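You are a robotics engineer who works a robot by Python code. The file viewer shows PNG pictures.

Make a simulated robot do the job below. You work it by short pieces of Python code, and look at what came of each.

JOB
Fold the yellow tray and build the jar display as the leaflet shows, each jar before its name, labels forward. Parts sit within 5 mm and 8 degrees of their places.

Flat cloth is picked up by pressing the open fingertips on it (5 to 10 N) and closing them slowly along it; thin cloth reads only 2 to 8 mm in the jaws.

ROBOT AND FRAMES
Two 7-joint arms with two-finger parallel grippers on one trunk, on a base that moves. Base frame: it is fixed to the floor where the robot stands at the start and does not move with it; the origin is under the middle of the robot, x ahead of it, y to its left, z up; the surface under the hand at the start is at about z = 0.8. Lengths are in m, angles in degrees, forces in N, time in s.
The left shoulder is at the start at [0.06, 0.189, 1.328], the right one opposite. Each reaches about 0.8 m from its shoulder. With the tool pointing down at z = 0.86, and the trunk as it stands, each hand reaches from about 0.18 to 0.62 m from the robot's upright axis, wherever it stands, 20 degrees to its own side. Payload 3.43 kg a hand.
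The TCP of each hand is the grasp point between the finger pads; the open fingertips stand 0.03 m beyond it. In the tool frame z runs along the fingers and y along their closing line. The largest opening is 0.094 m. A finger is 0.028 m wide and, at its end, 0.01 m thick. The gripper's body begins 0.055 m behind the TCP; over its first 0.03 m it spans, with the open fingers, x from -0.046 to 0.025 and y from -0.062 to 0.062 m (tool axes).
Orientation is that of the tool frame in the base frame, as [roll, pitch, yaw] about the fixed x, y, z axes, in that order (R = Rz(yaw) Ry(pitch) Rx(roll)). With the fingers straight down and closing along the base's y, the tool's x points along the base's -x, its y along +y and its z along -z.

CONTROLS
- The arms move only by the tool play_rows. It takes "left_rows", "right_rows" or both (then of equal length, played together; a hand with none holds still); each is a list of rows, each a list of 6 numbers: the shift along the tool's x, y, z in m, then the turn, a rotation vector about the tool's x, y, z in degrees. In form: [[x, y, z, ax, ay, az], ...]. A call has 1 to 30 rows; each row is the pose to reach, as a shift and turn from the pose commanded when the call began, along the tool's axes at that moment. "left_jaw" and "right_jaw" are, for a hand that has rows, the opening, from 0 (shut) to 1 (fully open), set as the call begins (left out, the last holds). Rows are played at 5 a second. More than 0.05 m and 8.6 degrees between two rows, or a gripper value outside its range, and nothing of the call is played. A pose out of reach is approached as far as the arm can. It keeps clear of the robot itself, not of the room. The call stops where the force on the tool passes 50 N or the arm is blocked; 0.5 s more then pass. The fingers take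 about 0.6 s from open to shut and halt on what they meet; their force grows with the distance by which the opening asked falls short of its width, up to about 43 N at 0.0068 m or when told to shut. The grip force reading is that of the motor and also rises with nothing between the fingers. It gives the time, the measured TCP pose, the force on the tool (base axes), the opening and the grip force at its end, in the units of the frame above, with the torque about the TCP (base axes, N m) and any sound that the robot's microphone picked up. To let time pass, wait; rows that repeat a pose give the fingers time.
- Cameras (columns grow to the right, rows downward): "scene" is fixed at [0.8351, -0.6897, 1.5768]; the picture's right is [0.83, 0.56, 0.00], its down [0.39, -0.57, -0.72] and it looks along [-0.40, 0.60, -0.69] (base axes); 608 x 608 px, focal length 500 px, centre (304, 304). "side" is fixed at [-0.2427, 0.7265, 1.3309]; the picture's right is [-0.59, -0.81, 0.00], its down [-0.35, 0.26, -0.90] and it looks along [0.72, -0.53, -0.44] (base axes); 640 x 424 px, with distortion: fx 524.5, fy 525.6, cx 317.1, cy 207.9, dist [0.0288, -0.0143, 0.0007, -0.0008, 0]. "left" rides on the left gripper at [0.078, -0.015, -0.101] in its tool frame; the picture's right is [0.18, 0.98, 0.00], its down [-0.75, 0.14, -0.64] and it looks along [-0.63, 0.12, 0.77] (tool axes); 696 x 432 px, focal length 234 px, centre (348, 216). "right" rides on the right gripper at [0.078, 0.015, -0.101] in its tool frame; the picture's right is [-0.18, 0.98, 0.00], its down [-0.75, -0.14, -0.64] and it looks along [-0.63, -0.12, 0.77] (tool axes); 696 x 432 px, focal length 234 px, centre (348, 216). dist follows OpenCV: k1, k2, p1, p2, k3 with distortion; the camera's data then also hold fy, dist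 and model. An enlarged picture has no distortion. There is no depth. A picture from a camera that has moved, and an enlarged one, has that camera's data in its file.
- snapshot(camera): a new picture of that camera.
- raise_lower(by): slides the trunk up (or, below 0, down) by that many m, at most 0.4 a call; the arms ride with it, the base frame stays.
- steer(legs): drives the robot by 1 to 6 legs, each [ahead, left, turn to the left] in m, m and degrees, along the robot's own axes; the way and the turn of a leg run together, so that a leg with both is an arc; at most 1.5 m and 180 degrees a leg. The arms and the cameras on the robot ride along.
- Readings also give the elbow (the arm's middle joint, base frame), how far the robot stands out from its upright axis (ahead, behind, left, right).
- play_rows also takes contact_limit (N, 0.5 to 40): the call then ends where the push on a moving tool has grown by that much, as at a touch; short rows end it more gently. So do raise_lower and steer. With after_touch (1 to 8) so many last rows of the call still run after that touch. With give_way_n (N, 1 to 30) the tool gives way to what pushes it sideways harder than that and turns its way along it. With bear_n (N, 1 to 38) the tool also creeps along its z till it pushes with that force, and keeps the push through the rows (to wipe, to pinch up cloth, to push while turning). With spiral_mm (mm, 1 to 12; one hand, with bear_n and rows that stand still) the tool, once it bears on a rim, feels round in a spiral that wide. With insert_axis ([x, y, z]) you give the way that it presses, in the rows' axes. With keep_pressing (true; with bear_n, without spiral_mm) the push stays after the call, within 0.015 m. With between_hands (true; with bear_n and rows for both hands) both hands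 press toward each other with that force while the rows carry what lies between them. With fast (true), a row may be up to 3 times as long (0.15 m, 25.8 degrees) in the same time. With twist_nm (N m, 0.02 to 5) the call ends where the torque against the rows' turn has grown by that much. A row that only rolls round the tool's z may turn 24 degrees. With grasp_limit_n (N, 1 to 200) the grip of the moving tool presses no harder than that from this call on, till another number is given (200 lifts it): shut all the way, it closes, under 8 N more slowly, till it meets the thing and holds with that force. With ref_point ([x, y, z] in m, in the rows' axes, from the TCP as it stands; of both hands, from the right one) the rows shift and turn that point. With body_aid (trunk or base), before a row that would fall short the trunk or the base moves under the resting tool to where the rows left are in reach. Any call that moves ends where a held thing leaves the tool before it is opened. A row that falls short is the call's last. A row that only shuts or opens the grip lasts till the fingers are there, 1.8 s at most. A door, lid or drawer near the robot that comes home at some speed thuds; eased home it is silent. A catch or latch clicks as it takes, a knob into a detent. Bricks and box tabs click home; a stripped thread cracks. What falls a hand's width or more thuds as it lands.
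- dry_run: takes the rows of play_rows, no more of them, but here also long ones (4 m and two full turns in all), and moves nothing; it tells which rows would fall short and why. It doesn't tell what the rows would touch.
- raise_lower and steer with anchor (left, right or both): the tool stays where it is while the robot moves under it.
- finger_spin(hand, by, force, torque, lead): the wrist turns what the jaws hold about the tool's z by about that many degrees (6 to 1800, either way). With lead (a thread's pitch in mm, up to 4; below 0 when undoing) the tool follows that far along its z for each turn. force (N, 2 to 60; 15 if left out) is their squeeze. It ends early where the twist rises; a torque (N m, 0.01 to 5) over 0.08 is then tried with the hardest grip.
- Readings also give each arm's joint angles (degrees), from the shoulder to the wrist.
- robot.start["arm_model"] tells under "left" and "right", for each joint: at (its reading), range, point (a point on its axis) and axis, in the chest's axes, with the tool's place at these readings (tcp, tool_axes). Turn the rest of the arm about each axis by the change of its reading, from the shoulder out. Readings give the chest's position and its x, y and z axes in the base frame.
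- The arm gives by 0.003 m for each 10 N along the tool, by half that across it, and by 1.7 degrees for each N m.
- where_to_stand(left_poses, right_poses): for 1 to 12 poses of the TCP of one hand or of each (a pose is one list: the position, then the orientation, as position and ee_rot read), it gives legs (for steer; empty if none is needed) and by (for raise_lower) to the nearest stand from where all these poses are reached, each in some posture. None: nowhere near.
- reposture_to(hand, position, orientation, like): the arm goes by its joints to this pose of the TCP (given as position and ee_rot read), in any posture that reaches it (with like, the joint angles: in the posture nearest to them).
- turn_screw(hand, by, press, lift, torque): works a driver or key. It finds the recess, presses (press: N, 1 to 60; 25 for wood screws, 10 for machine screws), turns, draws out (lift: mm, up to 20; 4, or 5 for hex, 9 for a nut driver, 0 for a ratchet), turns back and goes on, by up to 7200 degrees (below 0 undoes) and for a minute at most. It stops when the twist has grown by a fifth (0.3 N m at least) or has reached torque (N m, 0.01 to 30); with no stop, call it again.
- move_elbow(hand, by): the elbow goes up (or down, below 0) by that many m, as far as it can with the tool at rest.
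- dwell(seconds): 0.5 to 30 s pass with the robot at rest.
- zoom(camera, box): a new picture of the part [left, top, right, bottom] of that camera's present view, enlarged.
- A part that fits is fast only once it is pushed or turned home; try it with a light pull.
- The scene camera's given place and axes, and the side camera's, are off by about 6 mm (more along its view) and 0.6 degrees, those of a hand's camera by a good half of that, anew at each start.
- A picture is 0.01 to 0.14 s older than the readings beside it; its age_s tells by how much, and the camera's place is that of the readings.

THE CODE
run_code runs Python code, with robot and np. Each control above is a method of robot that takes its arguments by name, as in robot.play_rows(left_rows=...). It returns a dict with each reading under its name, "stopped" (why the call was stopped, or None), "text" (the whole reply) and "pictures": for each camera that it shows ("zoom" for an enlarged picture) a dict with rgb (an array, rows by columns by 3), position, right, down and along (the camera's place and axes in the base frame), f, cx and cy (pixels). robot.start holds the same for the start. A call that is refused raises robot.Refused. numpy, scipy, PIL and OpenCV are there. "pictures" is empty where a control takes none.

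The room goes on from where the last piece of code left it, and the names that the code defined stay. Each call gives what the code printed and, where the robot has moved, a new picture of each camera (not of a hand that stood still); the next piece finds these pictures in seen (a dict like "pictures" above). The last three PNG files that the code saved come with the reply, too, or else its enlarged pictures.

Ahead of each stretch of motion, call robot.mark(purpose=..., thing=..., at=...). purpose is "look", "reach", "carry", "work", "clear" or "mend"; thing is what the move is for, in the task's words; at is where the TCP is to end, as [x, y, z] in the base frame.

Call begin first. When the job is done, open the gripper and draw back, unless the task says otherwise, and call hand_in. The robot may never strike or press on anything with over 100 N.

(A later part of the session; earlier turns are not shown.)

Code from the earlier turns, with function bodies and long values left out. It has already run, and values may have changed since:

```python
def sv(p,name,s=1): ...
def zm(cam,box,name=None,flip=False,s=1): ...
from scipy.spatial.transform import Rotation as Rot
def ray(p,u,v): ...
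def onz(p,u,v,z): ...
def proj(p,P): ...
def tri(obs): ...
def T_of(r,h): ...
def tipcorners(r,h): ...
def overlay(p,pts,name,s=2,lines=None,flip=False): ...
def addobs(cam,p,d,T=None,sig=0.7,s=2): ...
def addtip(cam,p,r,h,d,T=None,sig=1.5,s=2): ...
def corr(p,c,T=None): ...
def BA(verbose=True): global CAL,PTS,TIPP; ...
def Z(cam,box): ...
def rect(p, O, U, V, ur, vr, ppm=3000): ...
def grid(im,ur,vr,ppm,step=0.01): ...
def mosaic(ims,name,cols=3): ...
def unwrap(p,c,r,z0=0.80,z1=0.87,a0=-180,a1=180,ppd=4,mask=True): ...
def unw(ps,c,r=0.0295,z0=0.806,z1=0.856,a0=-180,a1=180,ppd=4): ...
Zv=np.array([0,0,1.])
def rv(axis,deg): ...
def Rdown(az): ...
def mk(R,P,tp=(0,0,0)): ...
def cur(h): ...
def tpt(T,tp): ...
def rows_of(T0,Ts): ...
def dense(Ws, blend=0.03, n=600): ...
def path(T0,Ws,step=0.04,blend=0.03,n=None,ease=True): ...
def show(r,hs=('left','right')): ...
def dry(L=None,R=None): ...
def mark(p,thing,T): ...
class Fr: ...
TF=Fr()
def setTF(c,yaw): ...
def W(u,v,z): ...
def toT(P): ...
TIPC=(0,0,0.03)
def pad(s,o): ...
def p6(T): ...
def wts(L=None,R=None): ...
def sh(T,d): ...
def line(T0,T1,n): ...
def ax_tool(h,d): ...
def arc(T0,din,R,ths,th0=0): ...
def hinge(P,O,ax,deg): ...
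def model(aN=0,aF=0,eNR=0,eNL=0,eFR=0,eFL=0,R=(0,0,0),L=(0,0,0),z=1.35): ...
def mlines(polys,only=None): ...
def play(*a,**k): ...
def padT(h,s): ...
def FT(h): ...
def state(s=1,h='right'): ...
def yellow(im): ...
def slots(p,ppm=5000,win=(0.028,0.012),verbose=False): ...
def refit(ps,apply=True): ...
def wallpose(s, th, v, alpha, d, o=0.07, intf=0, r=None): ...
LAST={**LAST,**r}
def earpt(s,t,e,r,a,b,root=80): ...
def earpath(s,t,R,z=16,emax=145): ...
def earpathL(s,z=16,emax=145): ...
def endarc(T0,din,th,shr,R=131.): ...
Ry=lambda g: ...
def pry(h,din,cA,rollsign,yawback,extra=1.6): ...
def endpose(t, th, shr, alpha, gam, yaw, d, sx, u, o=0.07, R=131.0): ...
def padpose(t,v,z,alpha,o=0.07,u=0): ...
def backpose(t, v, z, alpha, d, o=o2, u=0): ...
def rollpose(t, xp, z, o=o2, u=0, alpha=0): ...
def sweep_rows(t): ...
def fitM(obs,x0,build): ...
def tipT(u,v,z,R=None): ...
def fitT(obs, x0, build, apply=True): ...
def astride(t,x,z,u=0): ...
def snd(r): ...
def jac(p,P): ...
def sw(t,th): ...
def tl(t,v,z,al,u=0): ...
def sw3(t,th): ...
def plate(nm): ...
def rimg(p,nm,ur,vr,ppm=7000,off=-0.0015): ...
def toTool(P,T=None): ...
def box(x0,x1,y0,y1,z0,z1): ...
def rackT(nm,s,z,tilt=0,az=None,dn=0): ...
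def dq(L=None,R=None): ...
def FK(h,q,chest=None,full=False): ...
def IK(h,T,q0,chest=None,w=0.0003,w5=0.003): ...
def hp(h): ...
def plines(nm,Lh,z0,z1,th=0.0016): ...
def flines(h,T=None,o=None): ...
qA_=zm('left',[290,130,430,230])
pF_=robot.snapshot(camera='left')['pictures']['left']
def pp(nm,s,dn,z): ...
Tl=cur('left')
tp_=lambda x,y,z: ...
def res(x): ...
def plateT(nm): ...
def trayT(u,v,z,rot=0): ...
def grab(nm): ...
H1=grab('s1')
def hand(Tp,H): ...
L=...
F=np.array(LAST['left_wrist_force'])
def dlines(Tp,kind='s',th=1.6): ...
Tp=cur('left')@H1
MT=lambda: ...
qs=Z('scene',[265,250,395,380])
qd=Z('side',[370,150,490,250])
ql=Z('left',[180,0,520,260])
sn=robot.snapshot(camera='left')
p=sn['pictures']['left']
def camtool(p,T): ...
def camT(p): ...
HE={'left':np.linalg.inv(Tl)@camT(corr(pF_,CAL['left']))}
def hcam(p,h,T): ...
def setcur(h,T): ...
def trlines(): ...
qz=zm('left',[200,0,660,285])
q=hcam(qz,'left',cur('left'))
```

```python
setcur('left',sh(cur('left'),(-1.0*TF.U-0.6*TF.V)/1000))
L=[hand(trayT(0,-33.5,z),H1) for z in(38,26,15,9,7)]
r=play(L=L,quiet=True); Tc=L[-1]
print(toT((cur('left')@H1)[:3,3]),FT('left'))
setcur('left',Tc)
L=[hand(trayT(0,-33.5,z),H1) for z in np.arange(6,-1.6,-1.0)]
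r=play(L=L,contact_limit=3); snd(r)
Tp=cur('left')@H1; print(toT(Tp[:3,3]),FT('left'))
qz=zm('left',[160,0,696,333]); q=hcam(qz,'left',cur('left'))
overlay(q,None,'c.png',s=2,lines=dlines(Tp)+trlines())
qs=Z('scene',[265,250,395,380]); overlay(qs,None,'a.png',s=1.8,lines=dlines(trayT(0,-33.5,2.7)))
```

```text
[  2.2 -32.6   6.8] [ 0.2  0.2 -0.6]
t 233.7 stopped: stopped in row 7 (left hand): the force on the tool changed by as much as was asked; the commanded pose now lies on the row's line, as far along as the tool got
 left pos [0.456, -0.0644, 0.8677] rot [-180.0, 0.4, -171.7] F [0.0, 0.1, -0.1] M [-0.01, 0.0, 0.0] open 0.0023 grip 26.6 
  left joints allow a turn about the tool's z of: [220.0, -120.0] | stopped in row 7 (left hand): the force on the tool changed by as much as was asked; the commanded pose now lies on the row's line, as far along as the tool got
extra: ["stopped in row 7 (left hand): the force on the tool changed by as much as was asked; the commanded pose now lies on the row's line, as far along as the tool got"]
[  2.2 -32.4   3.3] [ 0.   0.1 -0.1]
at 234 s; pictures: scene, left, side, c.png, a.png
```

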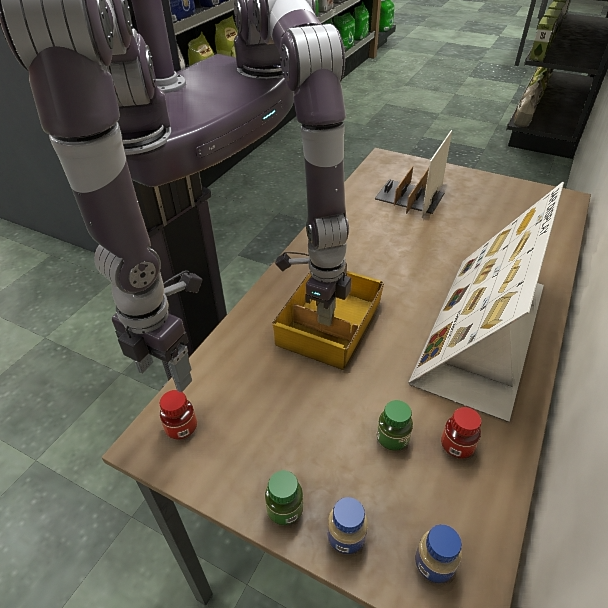

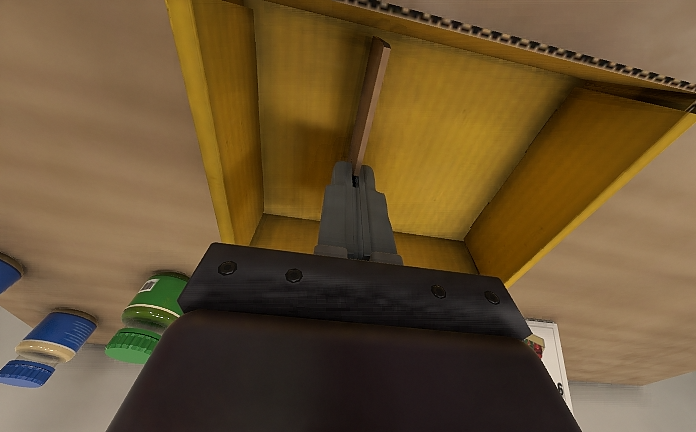

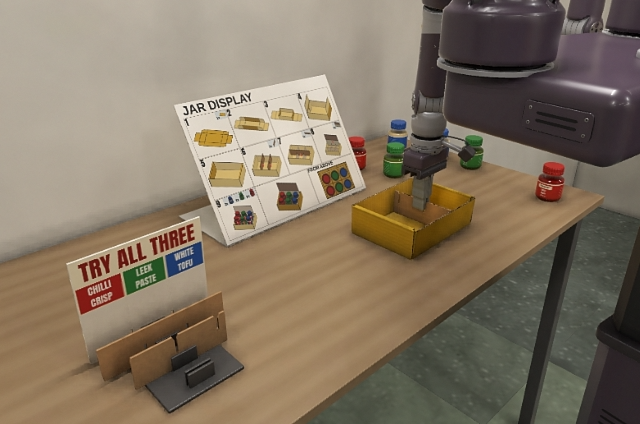

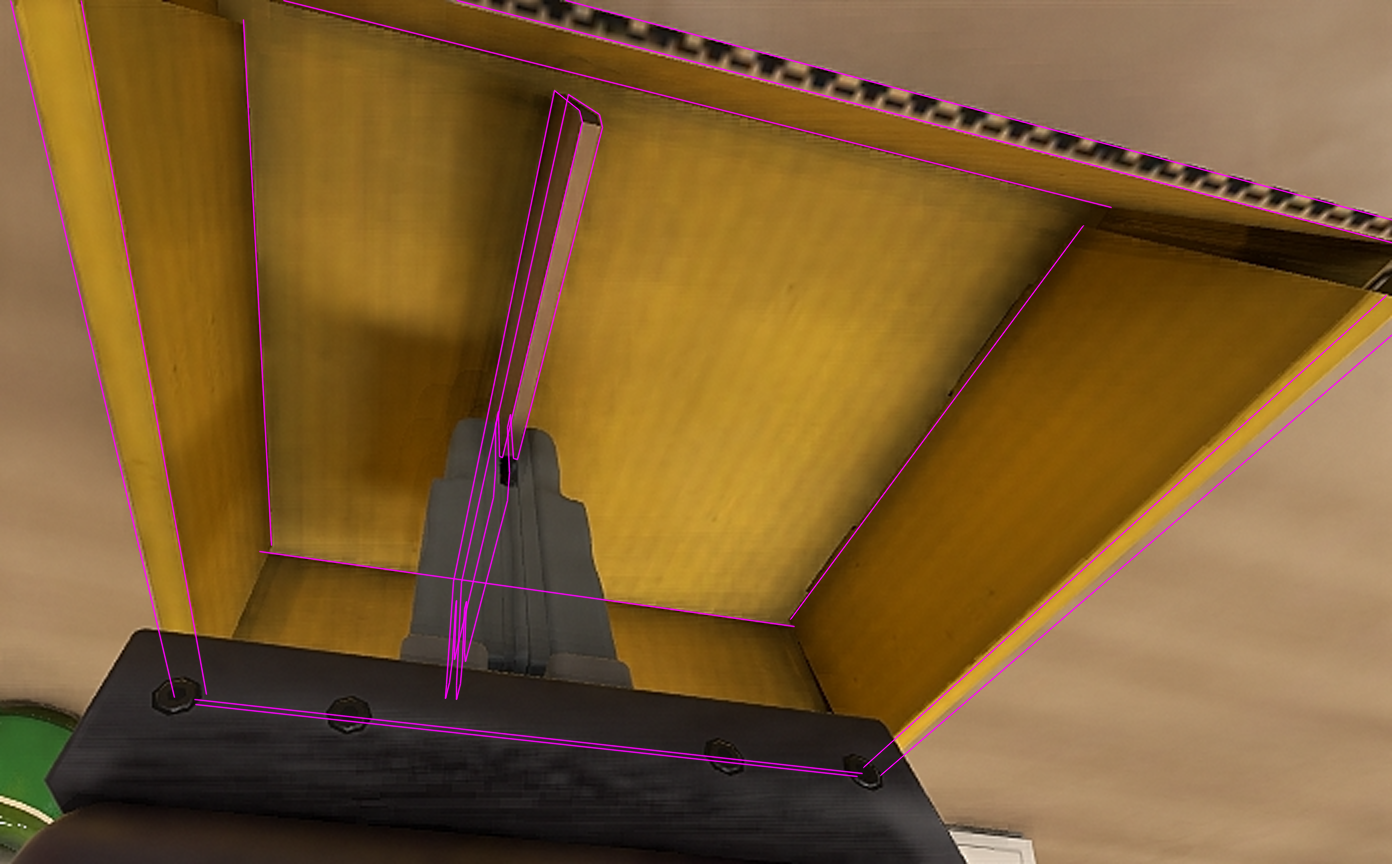

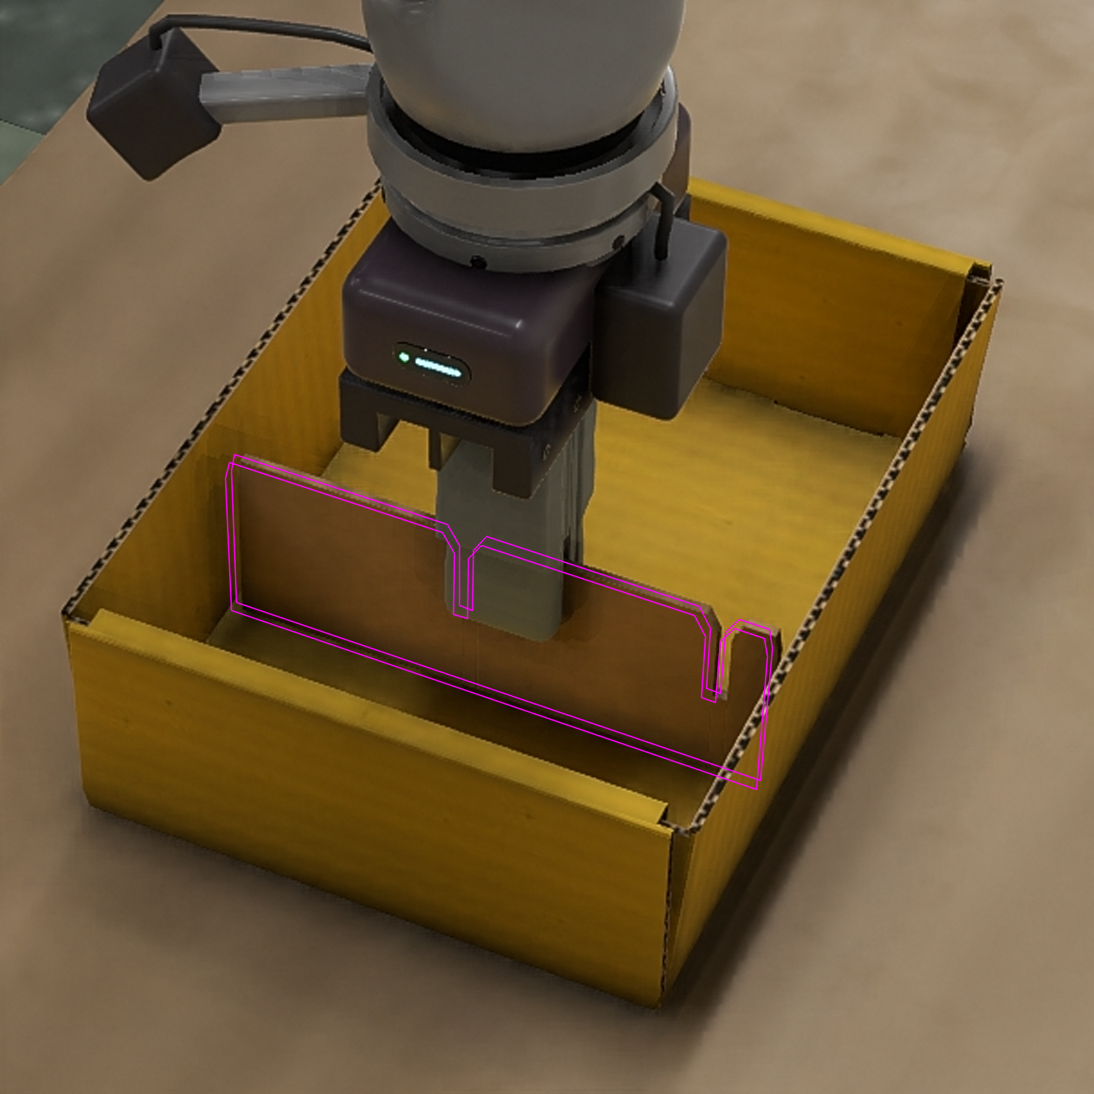

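```python
mark('clear','first short divider',sh(cur('left'),Zv*0.06))
r=play(L=[cur('left')],lj=0.024); snd(r)
Tp=cur('left')@H1
qz=zm('left',[250,0,500,260]); q=hcam(qz,'left',cur('left'))
overlay(q,None,'c.png',s=1.6,lines=dlines(Tp))
qs=Z('scene',[265,250,395,380]); overlay(qs,None,'a.png',s=1.4,lines=dlines(trayT(2,-32.6,2.7)))
```

```text
t 234.3 stopped: None
 left pos [0.4568, -0.064, 0.8673] rot [179.9, 0.4, -171.7] F [0.3, 1.1, 1.0] M [0.02, 0.01, 0.01] open 0.0242 grip 0.0 
  left joints allow a turn about the tool's z of: [220.0, -120.0]
extra: []
at 234 s; pictures: scene, left, side, c.png, a.png
```

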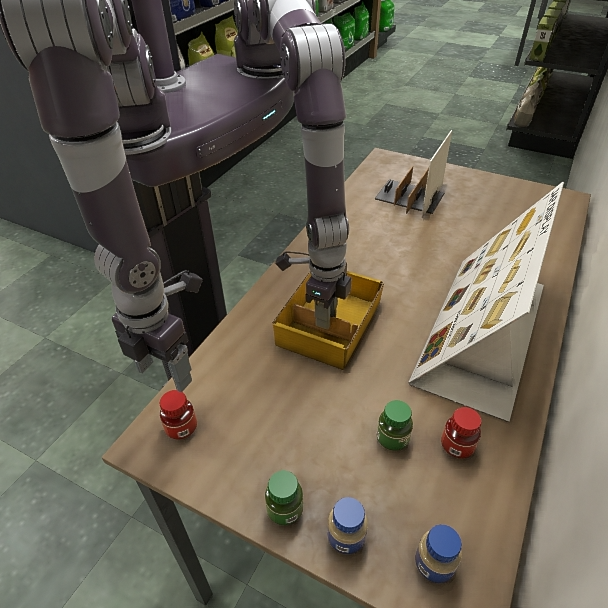

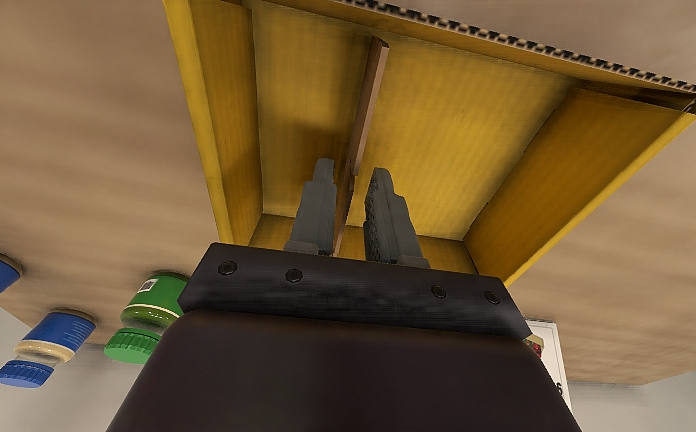

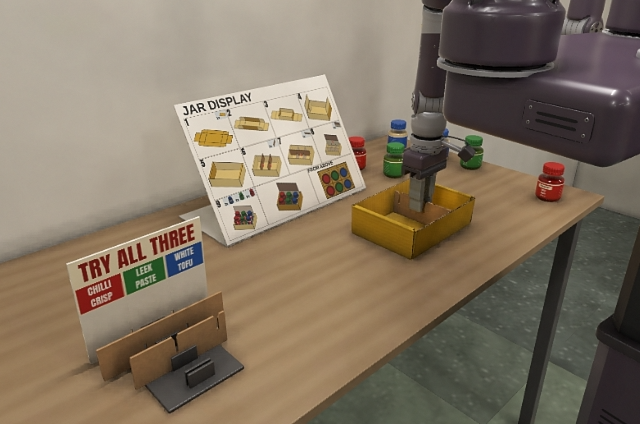

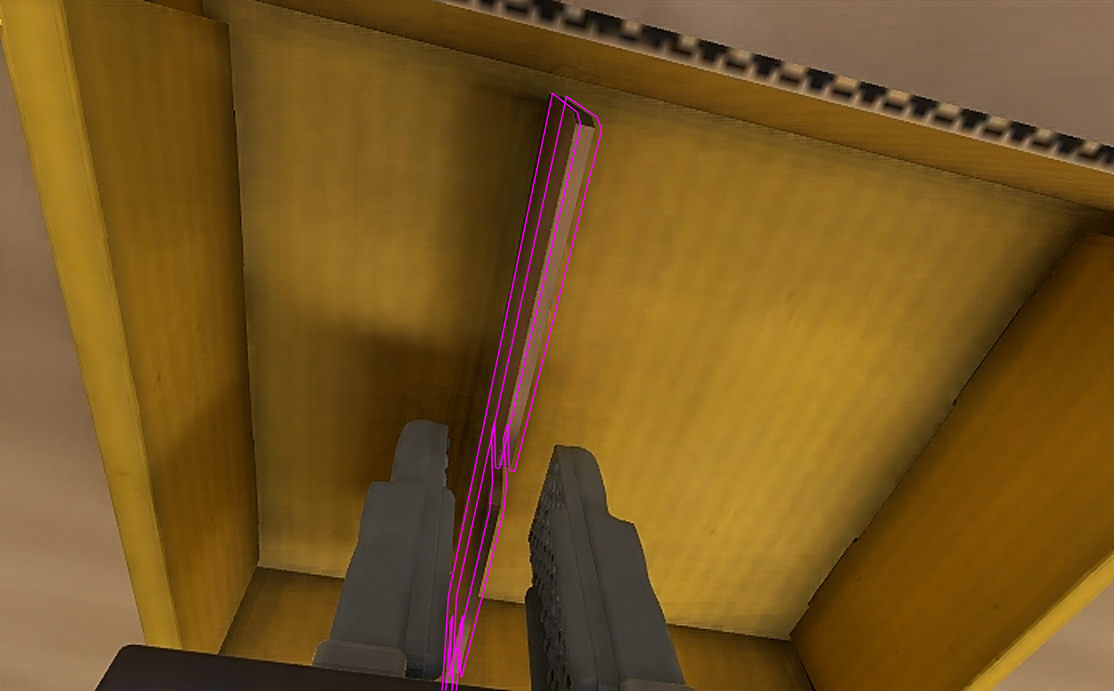

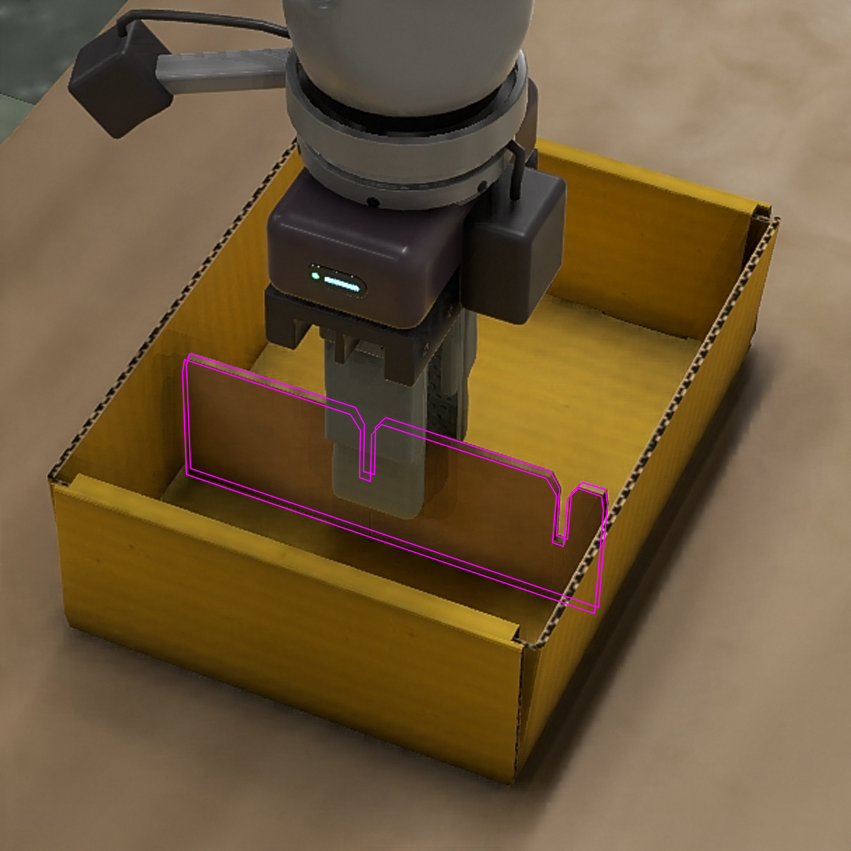

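```python
T0=cur('left'); G=rackT('s2',3,0.841)
L=[sh(T0,Zv*d) for d in(0.008,0.025)]
L+=path(L[-1],[sh(T0,Zv*0.07),mk(Rdown(135),(0.355,0.30,0.92),TIPC),rackT('s2',3,0.905),rackT('s2',3,0.87)],step=0.038,blend=0.03,ease=False)
L+=[rackT('s2',3,z) for z in(0.853,0.844,0.841)]
print(len(L),dq(L=L))
mark('reach','second short divider',G)
r=play(L=L); snd(r); print(LAST['left_joint angles'])
qz=zm('left',[230,0,560,205]); q=hcam(qz,'left',cur('left'))
overlay(q,None,'c.png',s=1.8,lines=dlines(plateT('s2'))+dlines(plateT('l'),'l'))
qs=Z('scene',[265,250,395,380]); overlay(qs,None,'a.png',s=1.4,lines=dlines(trayT(2,-33,2.7)))
```

```text
24 every row is in reach
t 240.0 stopped: None
 left pos [0.3438, 0.531, 0.8712] rot [179.9, 0.2, 96.9] F [0.1, 0.2, -1.2] M [-0.03, -0.04, -0.01] open 0.0242 grip 0.0 
  left joints allow a turn about the tool's z of: [30.0, -310.0]
extra: []
[59.4, 76.0, 12.9, 80.4, 0.7, 10.7, -143.2]
at 240 s; pictures: scene, left, side, c.png, a.png
```

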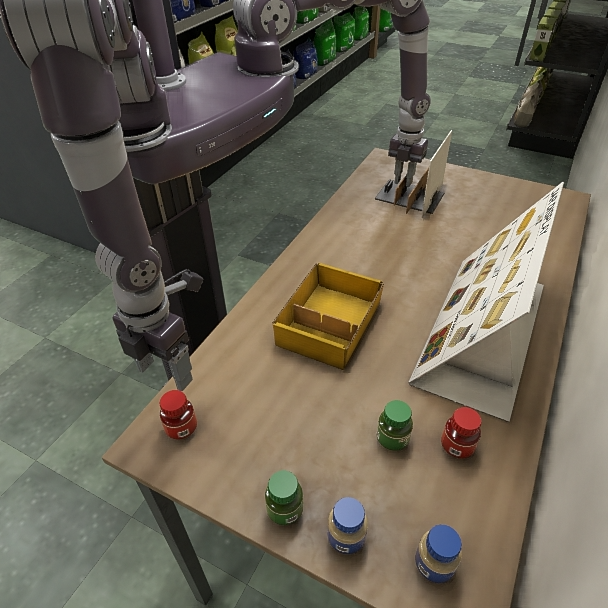

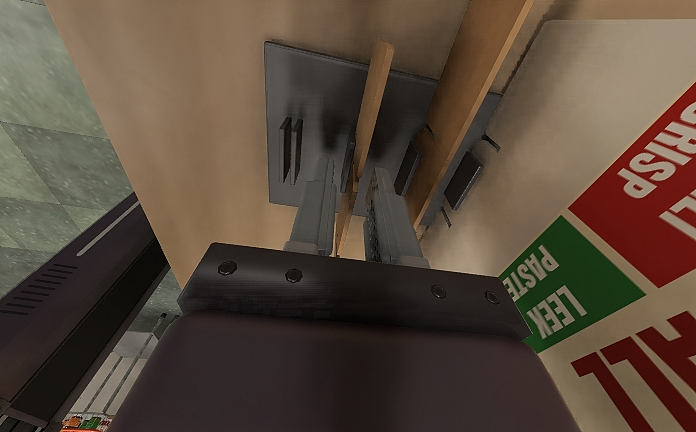

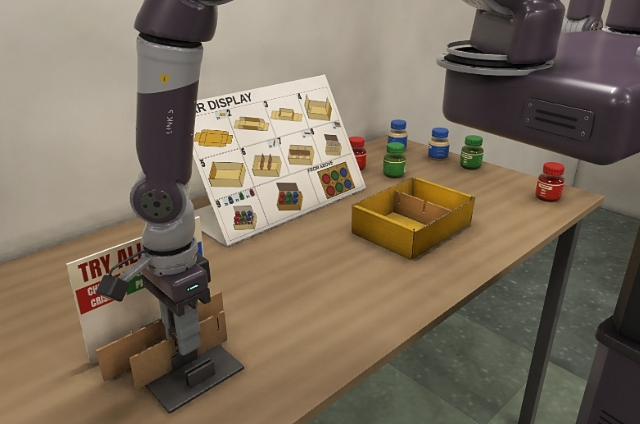

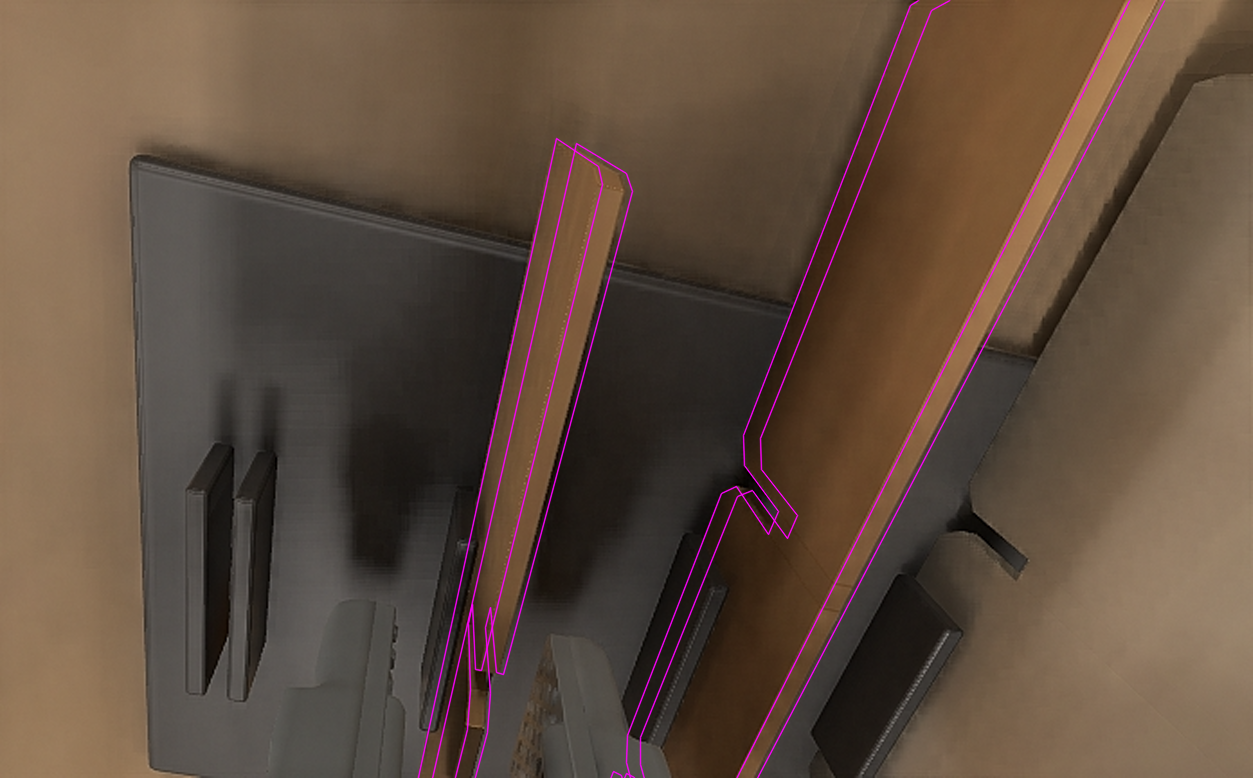

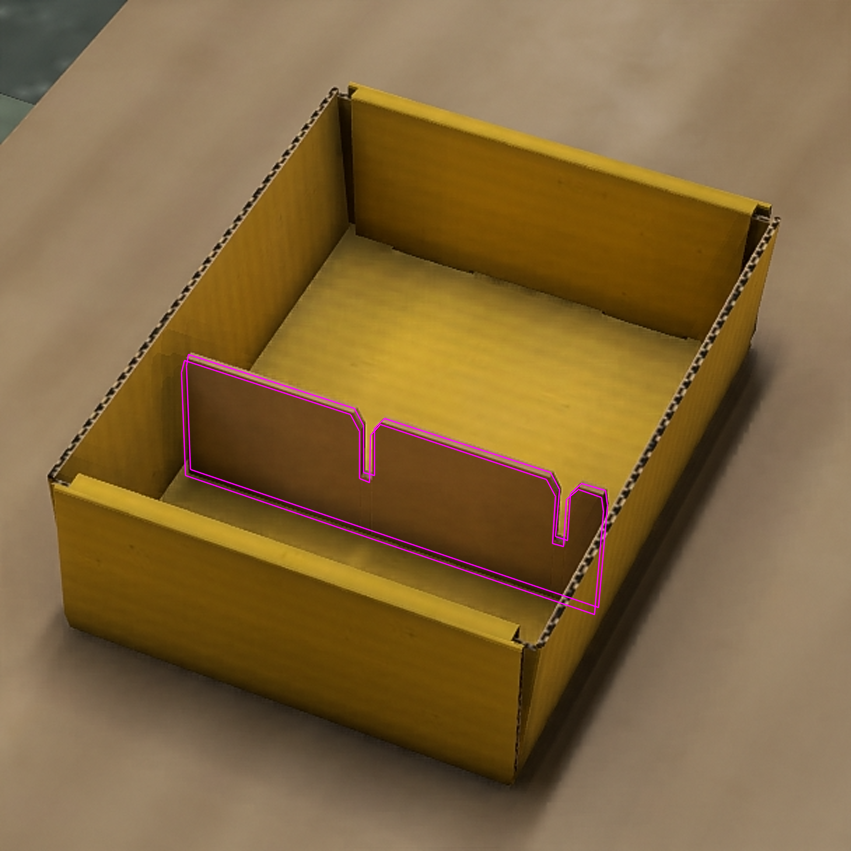

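```python
Gc=sh(cur('left'),plate('s2')[2]*0.0013)
r=play(L=[Gc],lj=0.0,grasp_limit_n=25); 
H2=grab('s2'); print(H2.round(4))
setTF(W(0.5,0,0),TF.yaw); RH=Rdown(180+TF.yaw)
T0=cur('left'); P2=hand(trayT(0.3,34,40),H2)
L=[sh(T0,Zv*d) for d in(0.004,0.014,0.03)]
L+=path(L[-1],[sh(T0,Zv*0.085),mk(Rdown(135),(0.35,0.33,0.945),TIPC),hand(trayT(0.3,34,98),H2),P2],step=0.038,blend=0.035,ease=True)
print(len(L),dq(L=L+[hand(trayT(0,34,2.7),H2)]))
hc=np.array([0.4435,0.4468])
print(min(np.linalg.norm(tpt(T@H2,(a,0,0))[:2]-hc) for T in L for a in(0.03,0.0735)))
mark('carry','second short divider',hand(trayT(0.3,34,2.7),H2))
r=play(L=L); snd(r); CMD=L[-1]
Tp=cur('left')@H2; print(toT(Tp[:3,3]))
qz=zm('left',[100,0,600,310]); q=hcam(qz,'left',cur('left'))
overlay(q,None,'c.png',s=2,lines=dlines(Tp)+trlines()+dlines(trayT(1.5,-33,2.7)))
qs=Z('scene',[265,250,395,380]); overlay(qs,None,'a.png',s=1.6,lines=dlines(Tp))
```

```text
t 240.9 stopped: None
 left pos [0.346, 0.5303, 0.8704] rot [-179.8, 0.1, 96.7] F [-0.8, 0.1, 0.6] M [-0.07, 0.0, 0.02] open 0.002 grip 22.6 
  left joints allow a turn about the tool's z of: [30.0, -310.0]
[[-1.      0.     -0.0017  0.0038]
 [ 0.      1.      0.      0.    ]
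 [ 0.0017  0.     -1.      0.0639]
 [ 0.      0.      0.      1.    ]]
23 every row is in reach
0.08398120941810903
t 247.0 stopped: None
 left pos [0.4483, 0.0028, 0.9041] rot [-179.9, 0.2, -171.6] F [0.1, 0.1, -0.3] M [0.02, 0.04, -0.01] open 0.0018 grip 22.3 
  left joints allow a turn about the tool's z of: [240.0, -130.0]
extra: []
[ 3.  35.1 40.2]
at 247 s; pictures: scene, left, side, c.png, a.png
```

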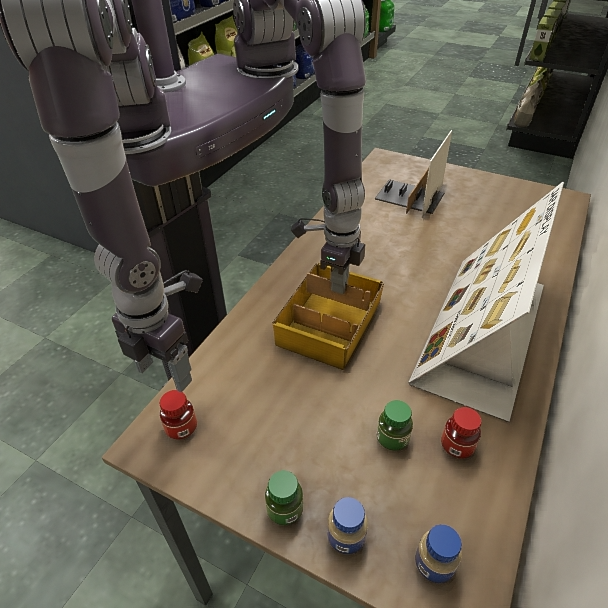

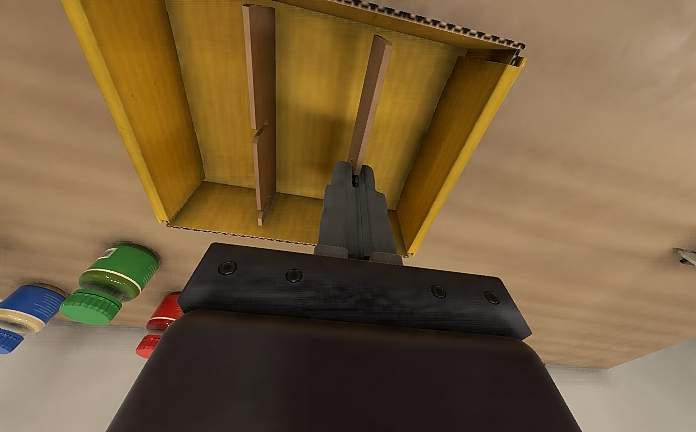

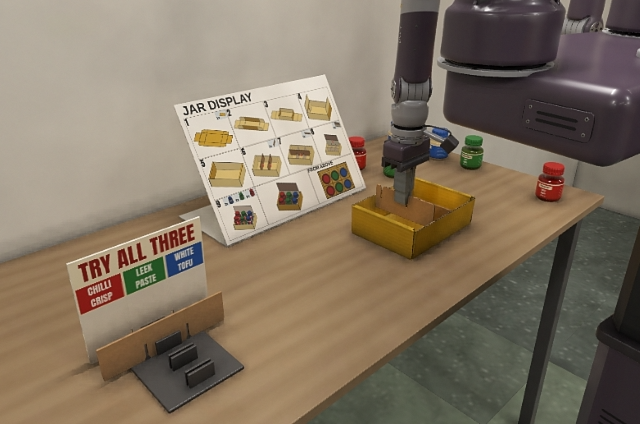

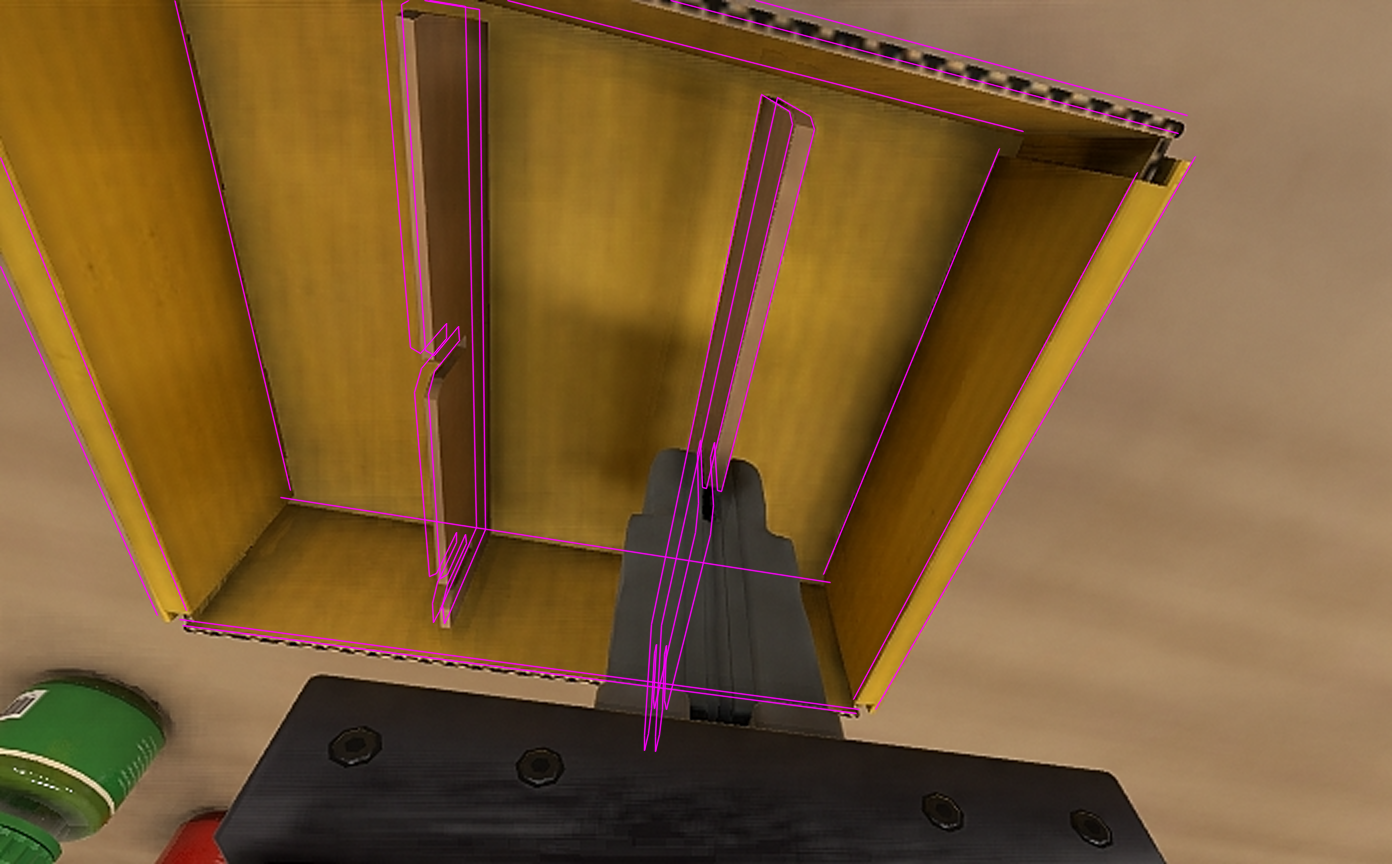

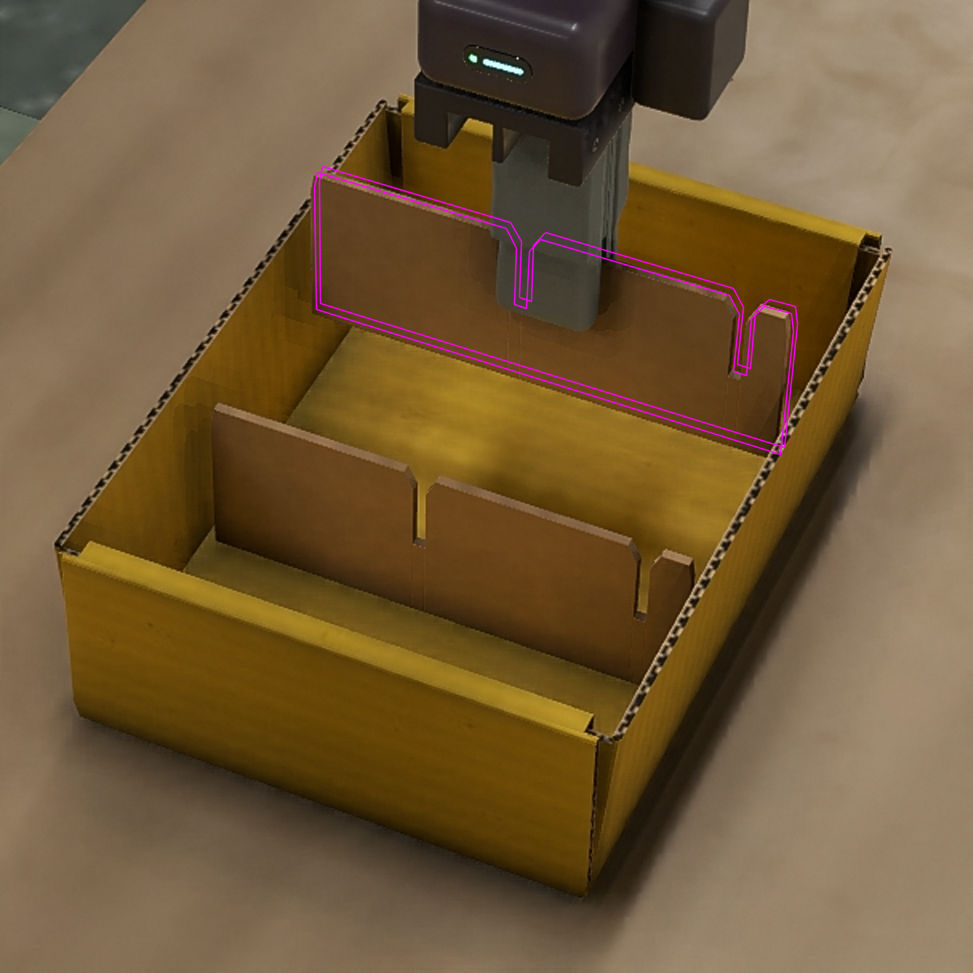

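```python
setcur('left',CMD)
L=[hand(trayT(0,34,z),H2) for z in(34,23,13,8,6)]
r=play(L=L,quiet=True); print(toT((cur('left')@H2)[:3,3]),FT('left'))
setcur('left',L[-1])
L=[hand(trayT(0,34,z),H2) for z in np.arange(5,-2.6,-1.0)]
r=play(L=L,contact_limit=3); snd(r)
Tp=cur('left')@H2; print(toT(Tp[:3,3]),FT('left'))
qz=zm('left',[100,0,600,310]); q=hcam(qz,'left',hand(trayT(0,34,2.7),H2))
overlay(q,None,'c.png',s=2,lines=dlines(trayT(0,34,2.7))+trlines()+dlines(trayT(1.5,-33,2.7)))
qs=Z('scene',[265,250,395,380]); overlay(qs,None,'a.png',s=1.6,lines=dlines(trayT(0,34,2.7))+dlines(trayT(1.5,-33,2.7)))
```

```text
[ 1.8 34.5  6.1] [-0.6 -0.1 -0.1]
t 249.6 stopped: stopped in row 5 (left hand): the force on the tool changed by as much as was asked; the commanded pose now lies on the row's line, as far along as the tool got
 left pos [0.4461, 0.0017, 0.8681] rot [-179.9, 0.2, -171.6] F [-0.1, 0.1, 0.4] M [-0.01, 0.01, -0.04] open 0.0018 grip 22.5 
  left joints allow a turn about the tool's z of: [360.0, -130.0] | stopped in row 5 (left hand): the force on the tool changed by as much as was asked; the commanded pose now lies on the row's line, as far along as the tool got
extra: ["stopped in row 5 (left hand): the force on the tool changed by as much as was asked; the commanded pose now lies on the row's line, as far along as the tool got"]
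[ 0.7 34.3  4.2] [-0.1  0.1  0.4]
at 250 s; pictures: scene, left, side, c.png, a.png
```

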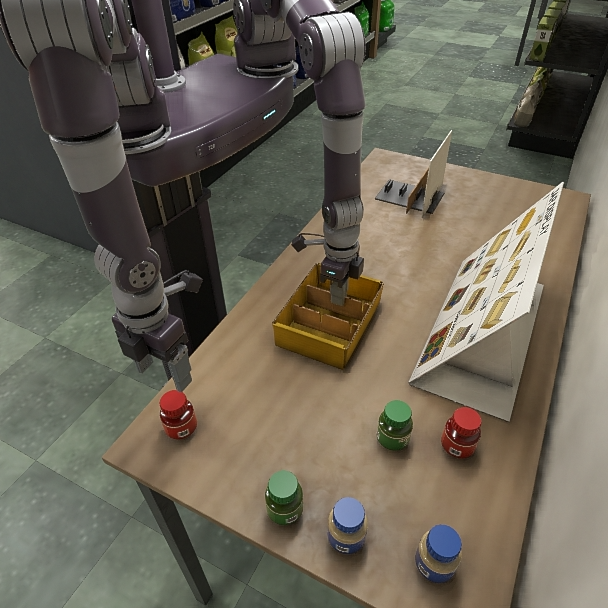

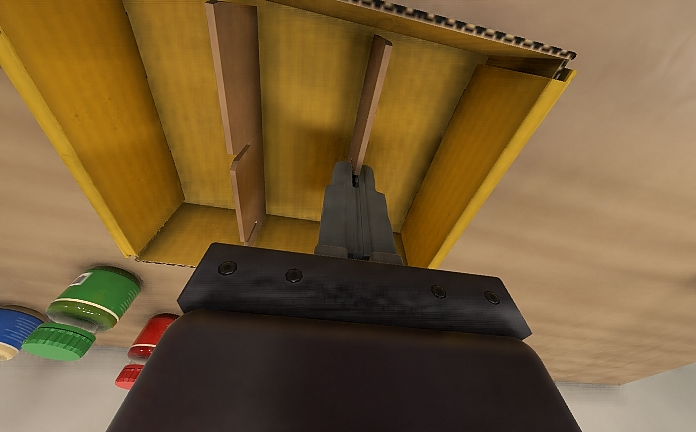

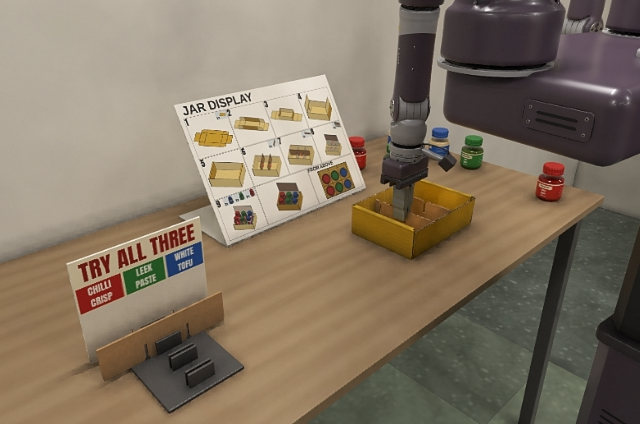

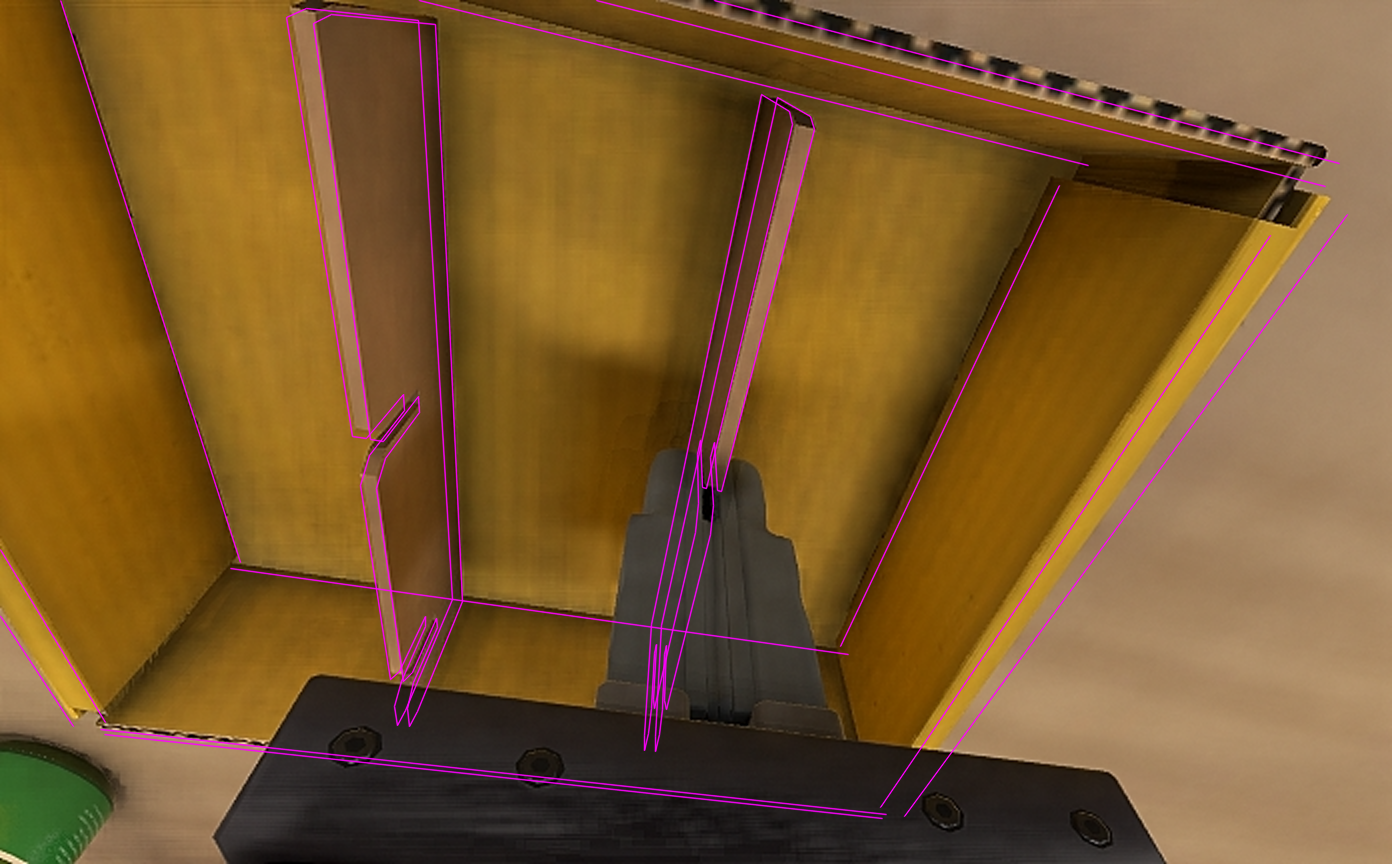

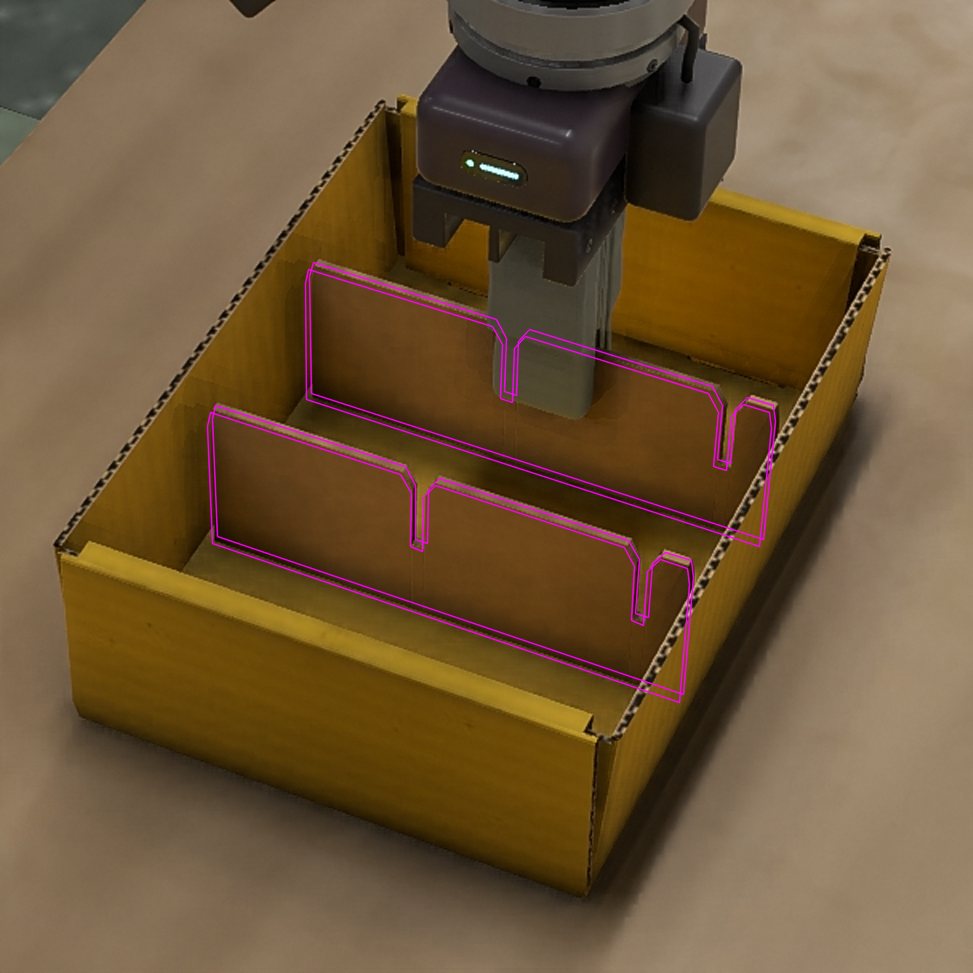

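```python
r=play(L=[sh(cur('left'),-Zv*0.0015)]); print(FT('left'))
mark('clear','second short divider',sh(cur('left'),Zv*0.06))
r=play(L=[cur('left')],lj=0.024); snd(r)
qs=Z('scene',[265,250,395,380]); overlay(qs,None,'a.png',s=1.6,lines=dlines(trayT(1,34.7,2.7))+dlines(trayT(1.5,-33,2.7)))
qd=Z('side',[350,165,480,255]); overlay(qd,None,'b.png',s=1.8,lines=dlines(trayT(1,34.7,2.7))+dlines(trayT(1.5,-33,2.7)))
```

```text
t 250.1 stopped: None
 left pos [0.4458, 0.0012, 0.868] rot [-179.9, 0.2, -171.6] F [0.5, 0.3, 2.6] M [0.01, 0.05, -0.02] open 0.0018 grip 23.0 
  left joints allow a turn about the tool's z of: [360.0, -130.0]
[0.5 0.2 2.6]
t 250.7 stopped: None
 left pos [0.4465, 0.002, 0.8654] rot [180.0, 0.1, -171.7] F [0.2, -0.1, -0.5] M [0.01, 0.02, 0.0] open 0.0241 grip 0.0 
  left joints allow a turn about the tool's z of: [360.0, -130.0]
extra: []
at 251 s; pictures: scene, left, side, a.png, b.png
```

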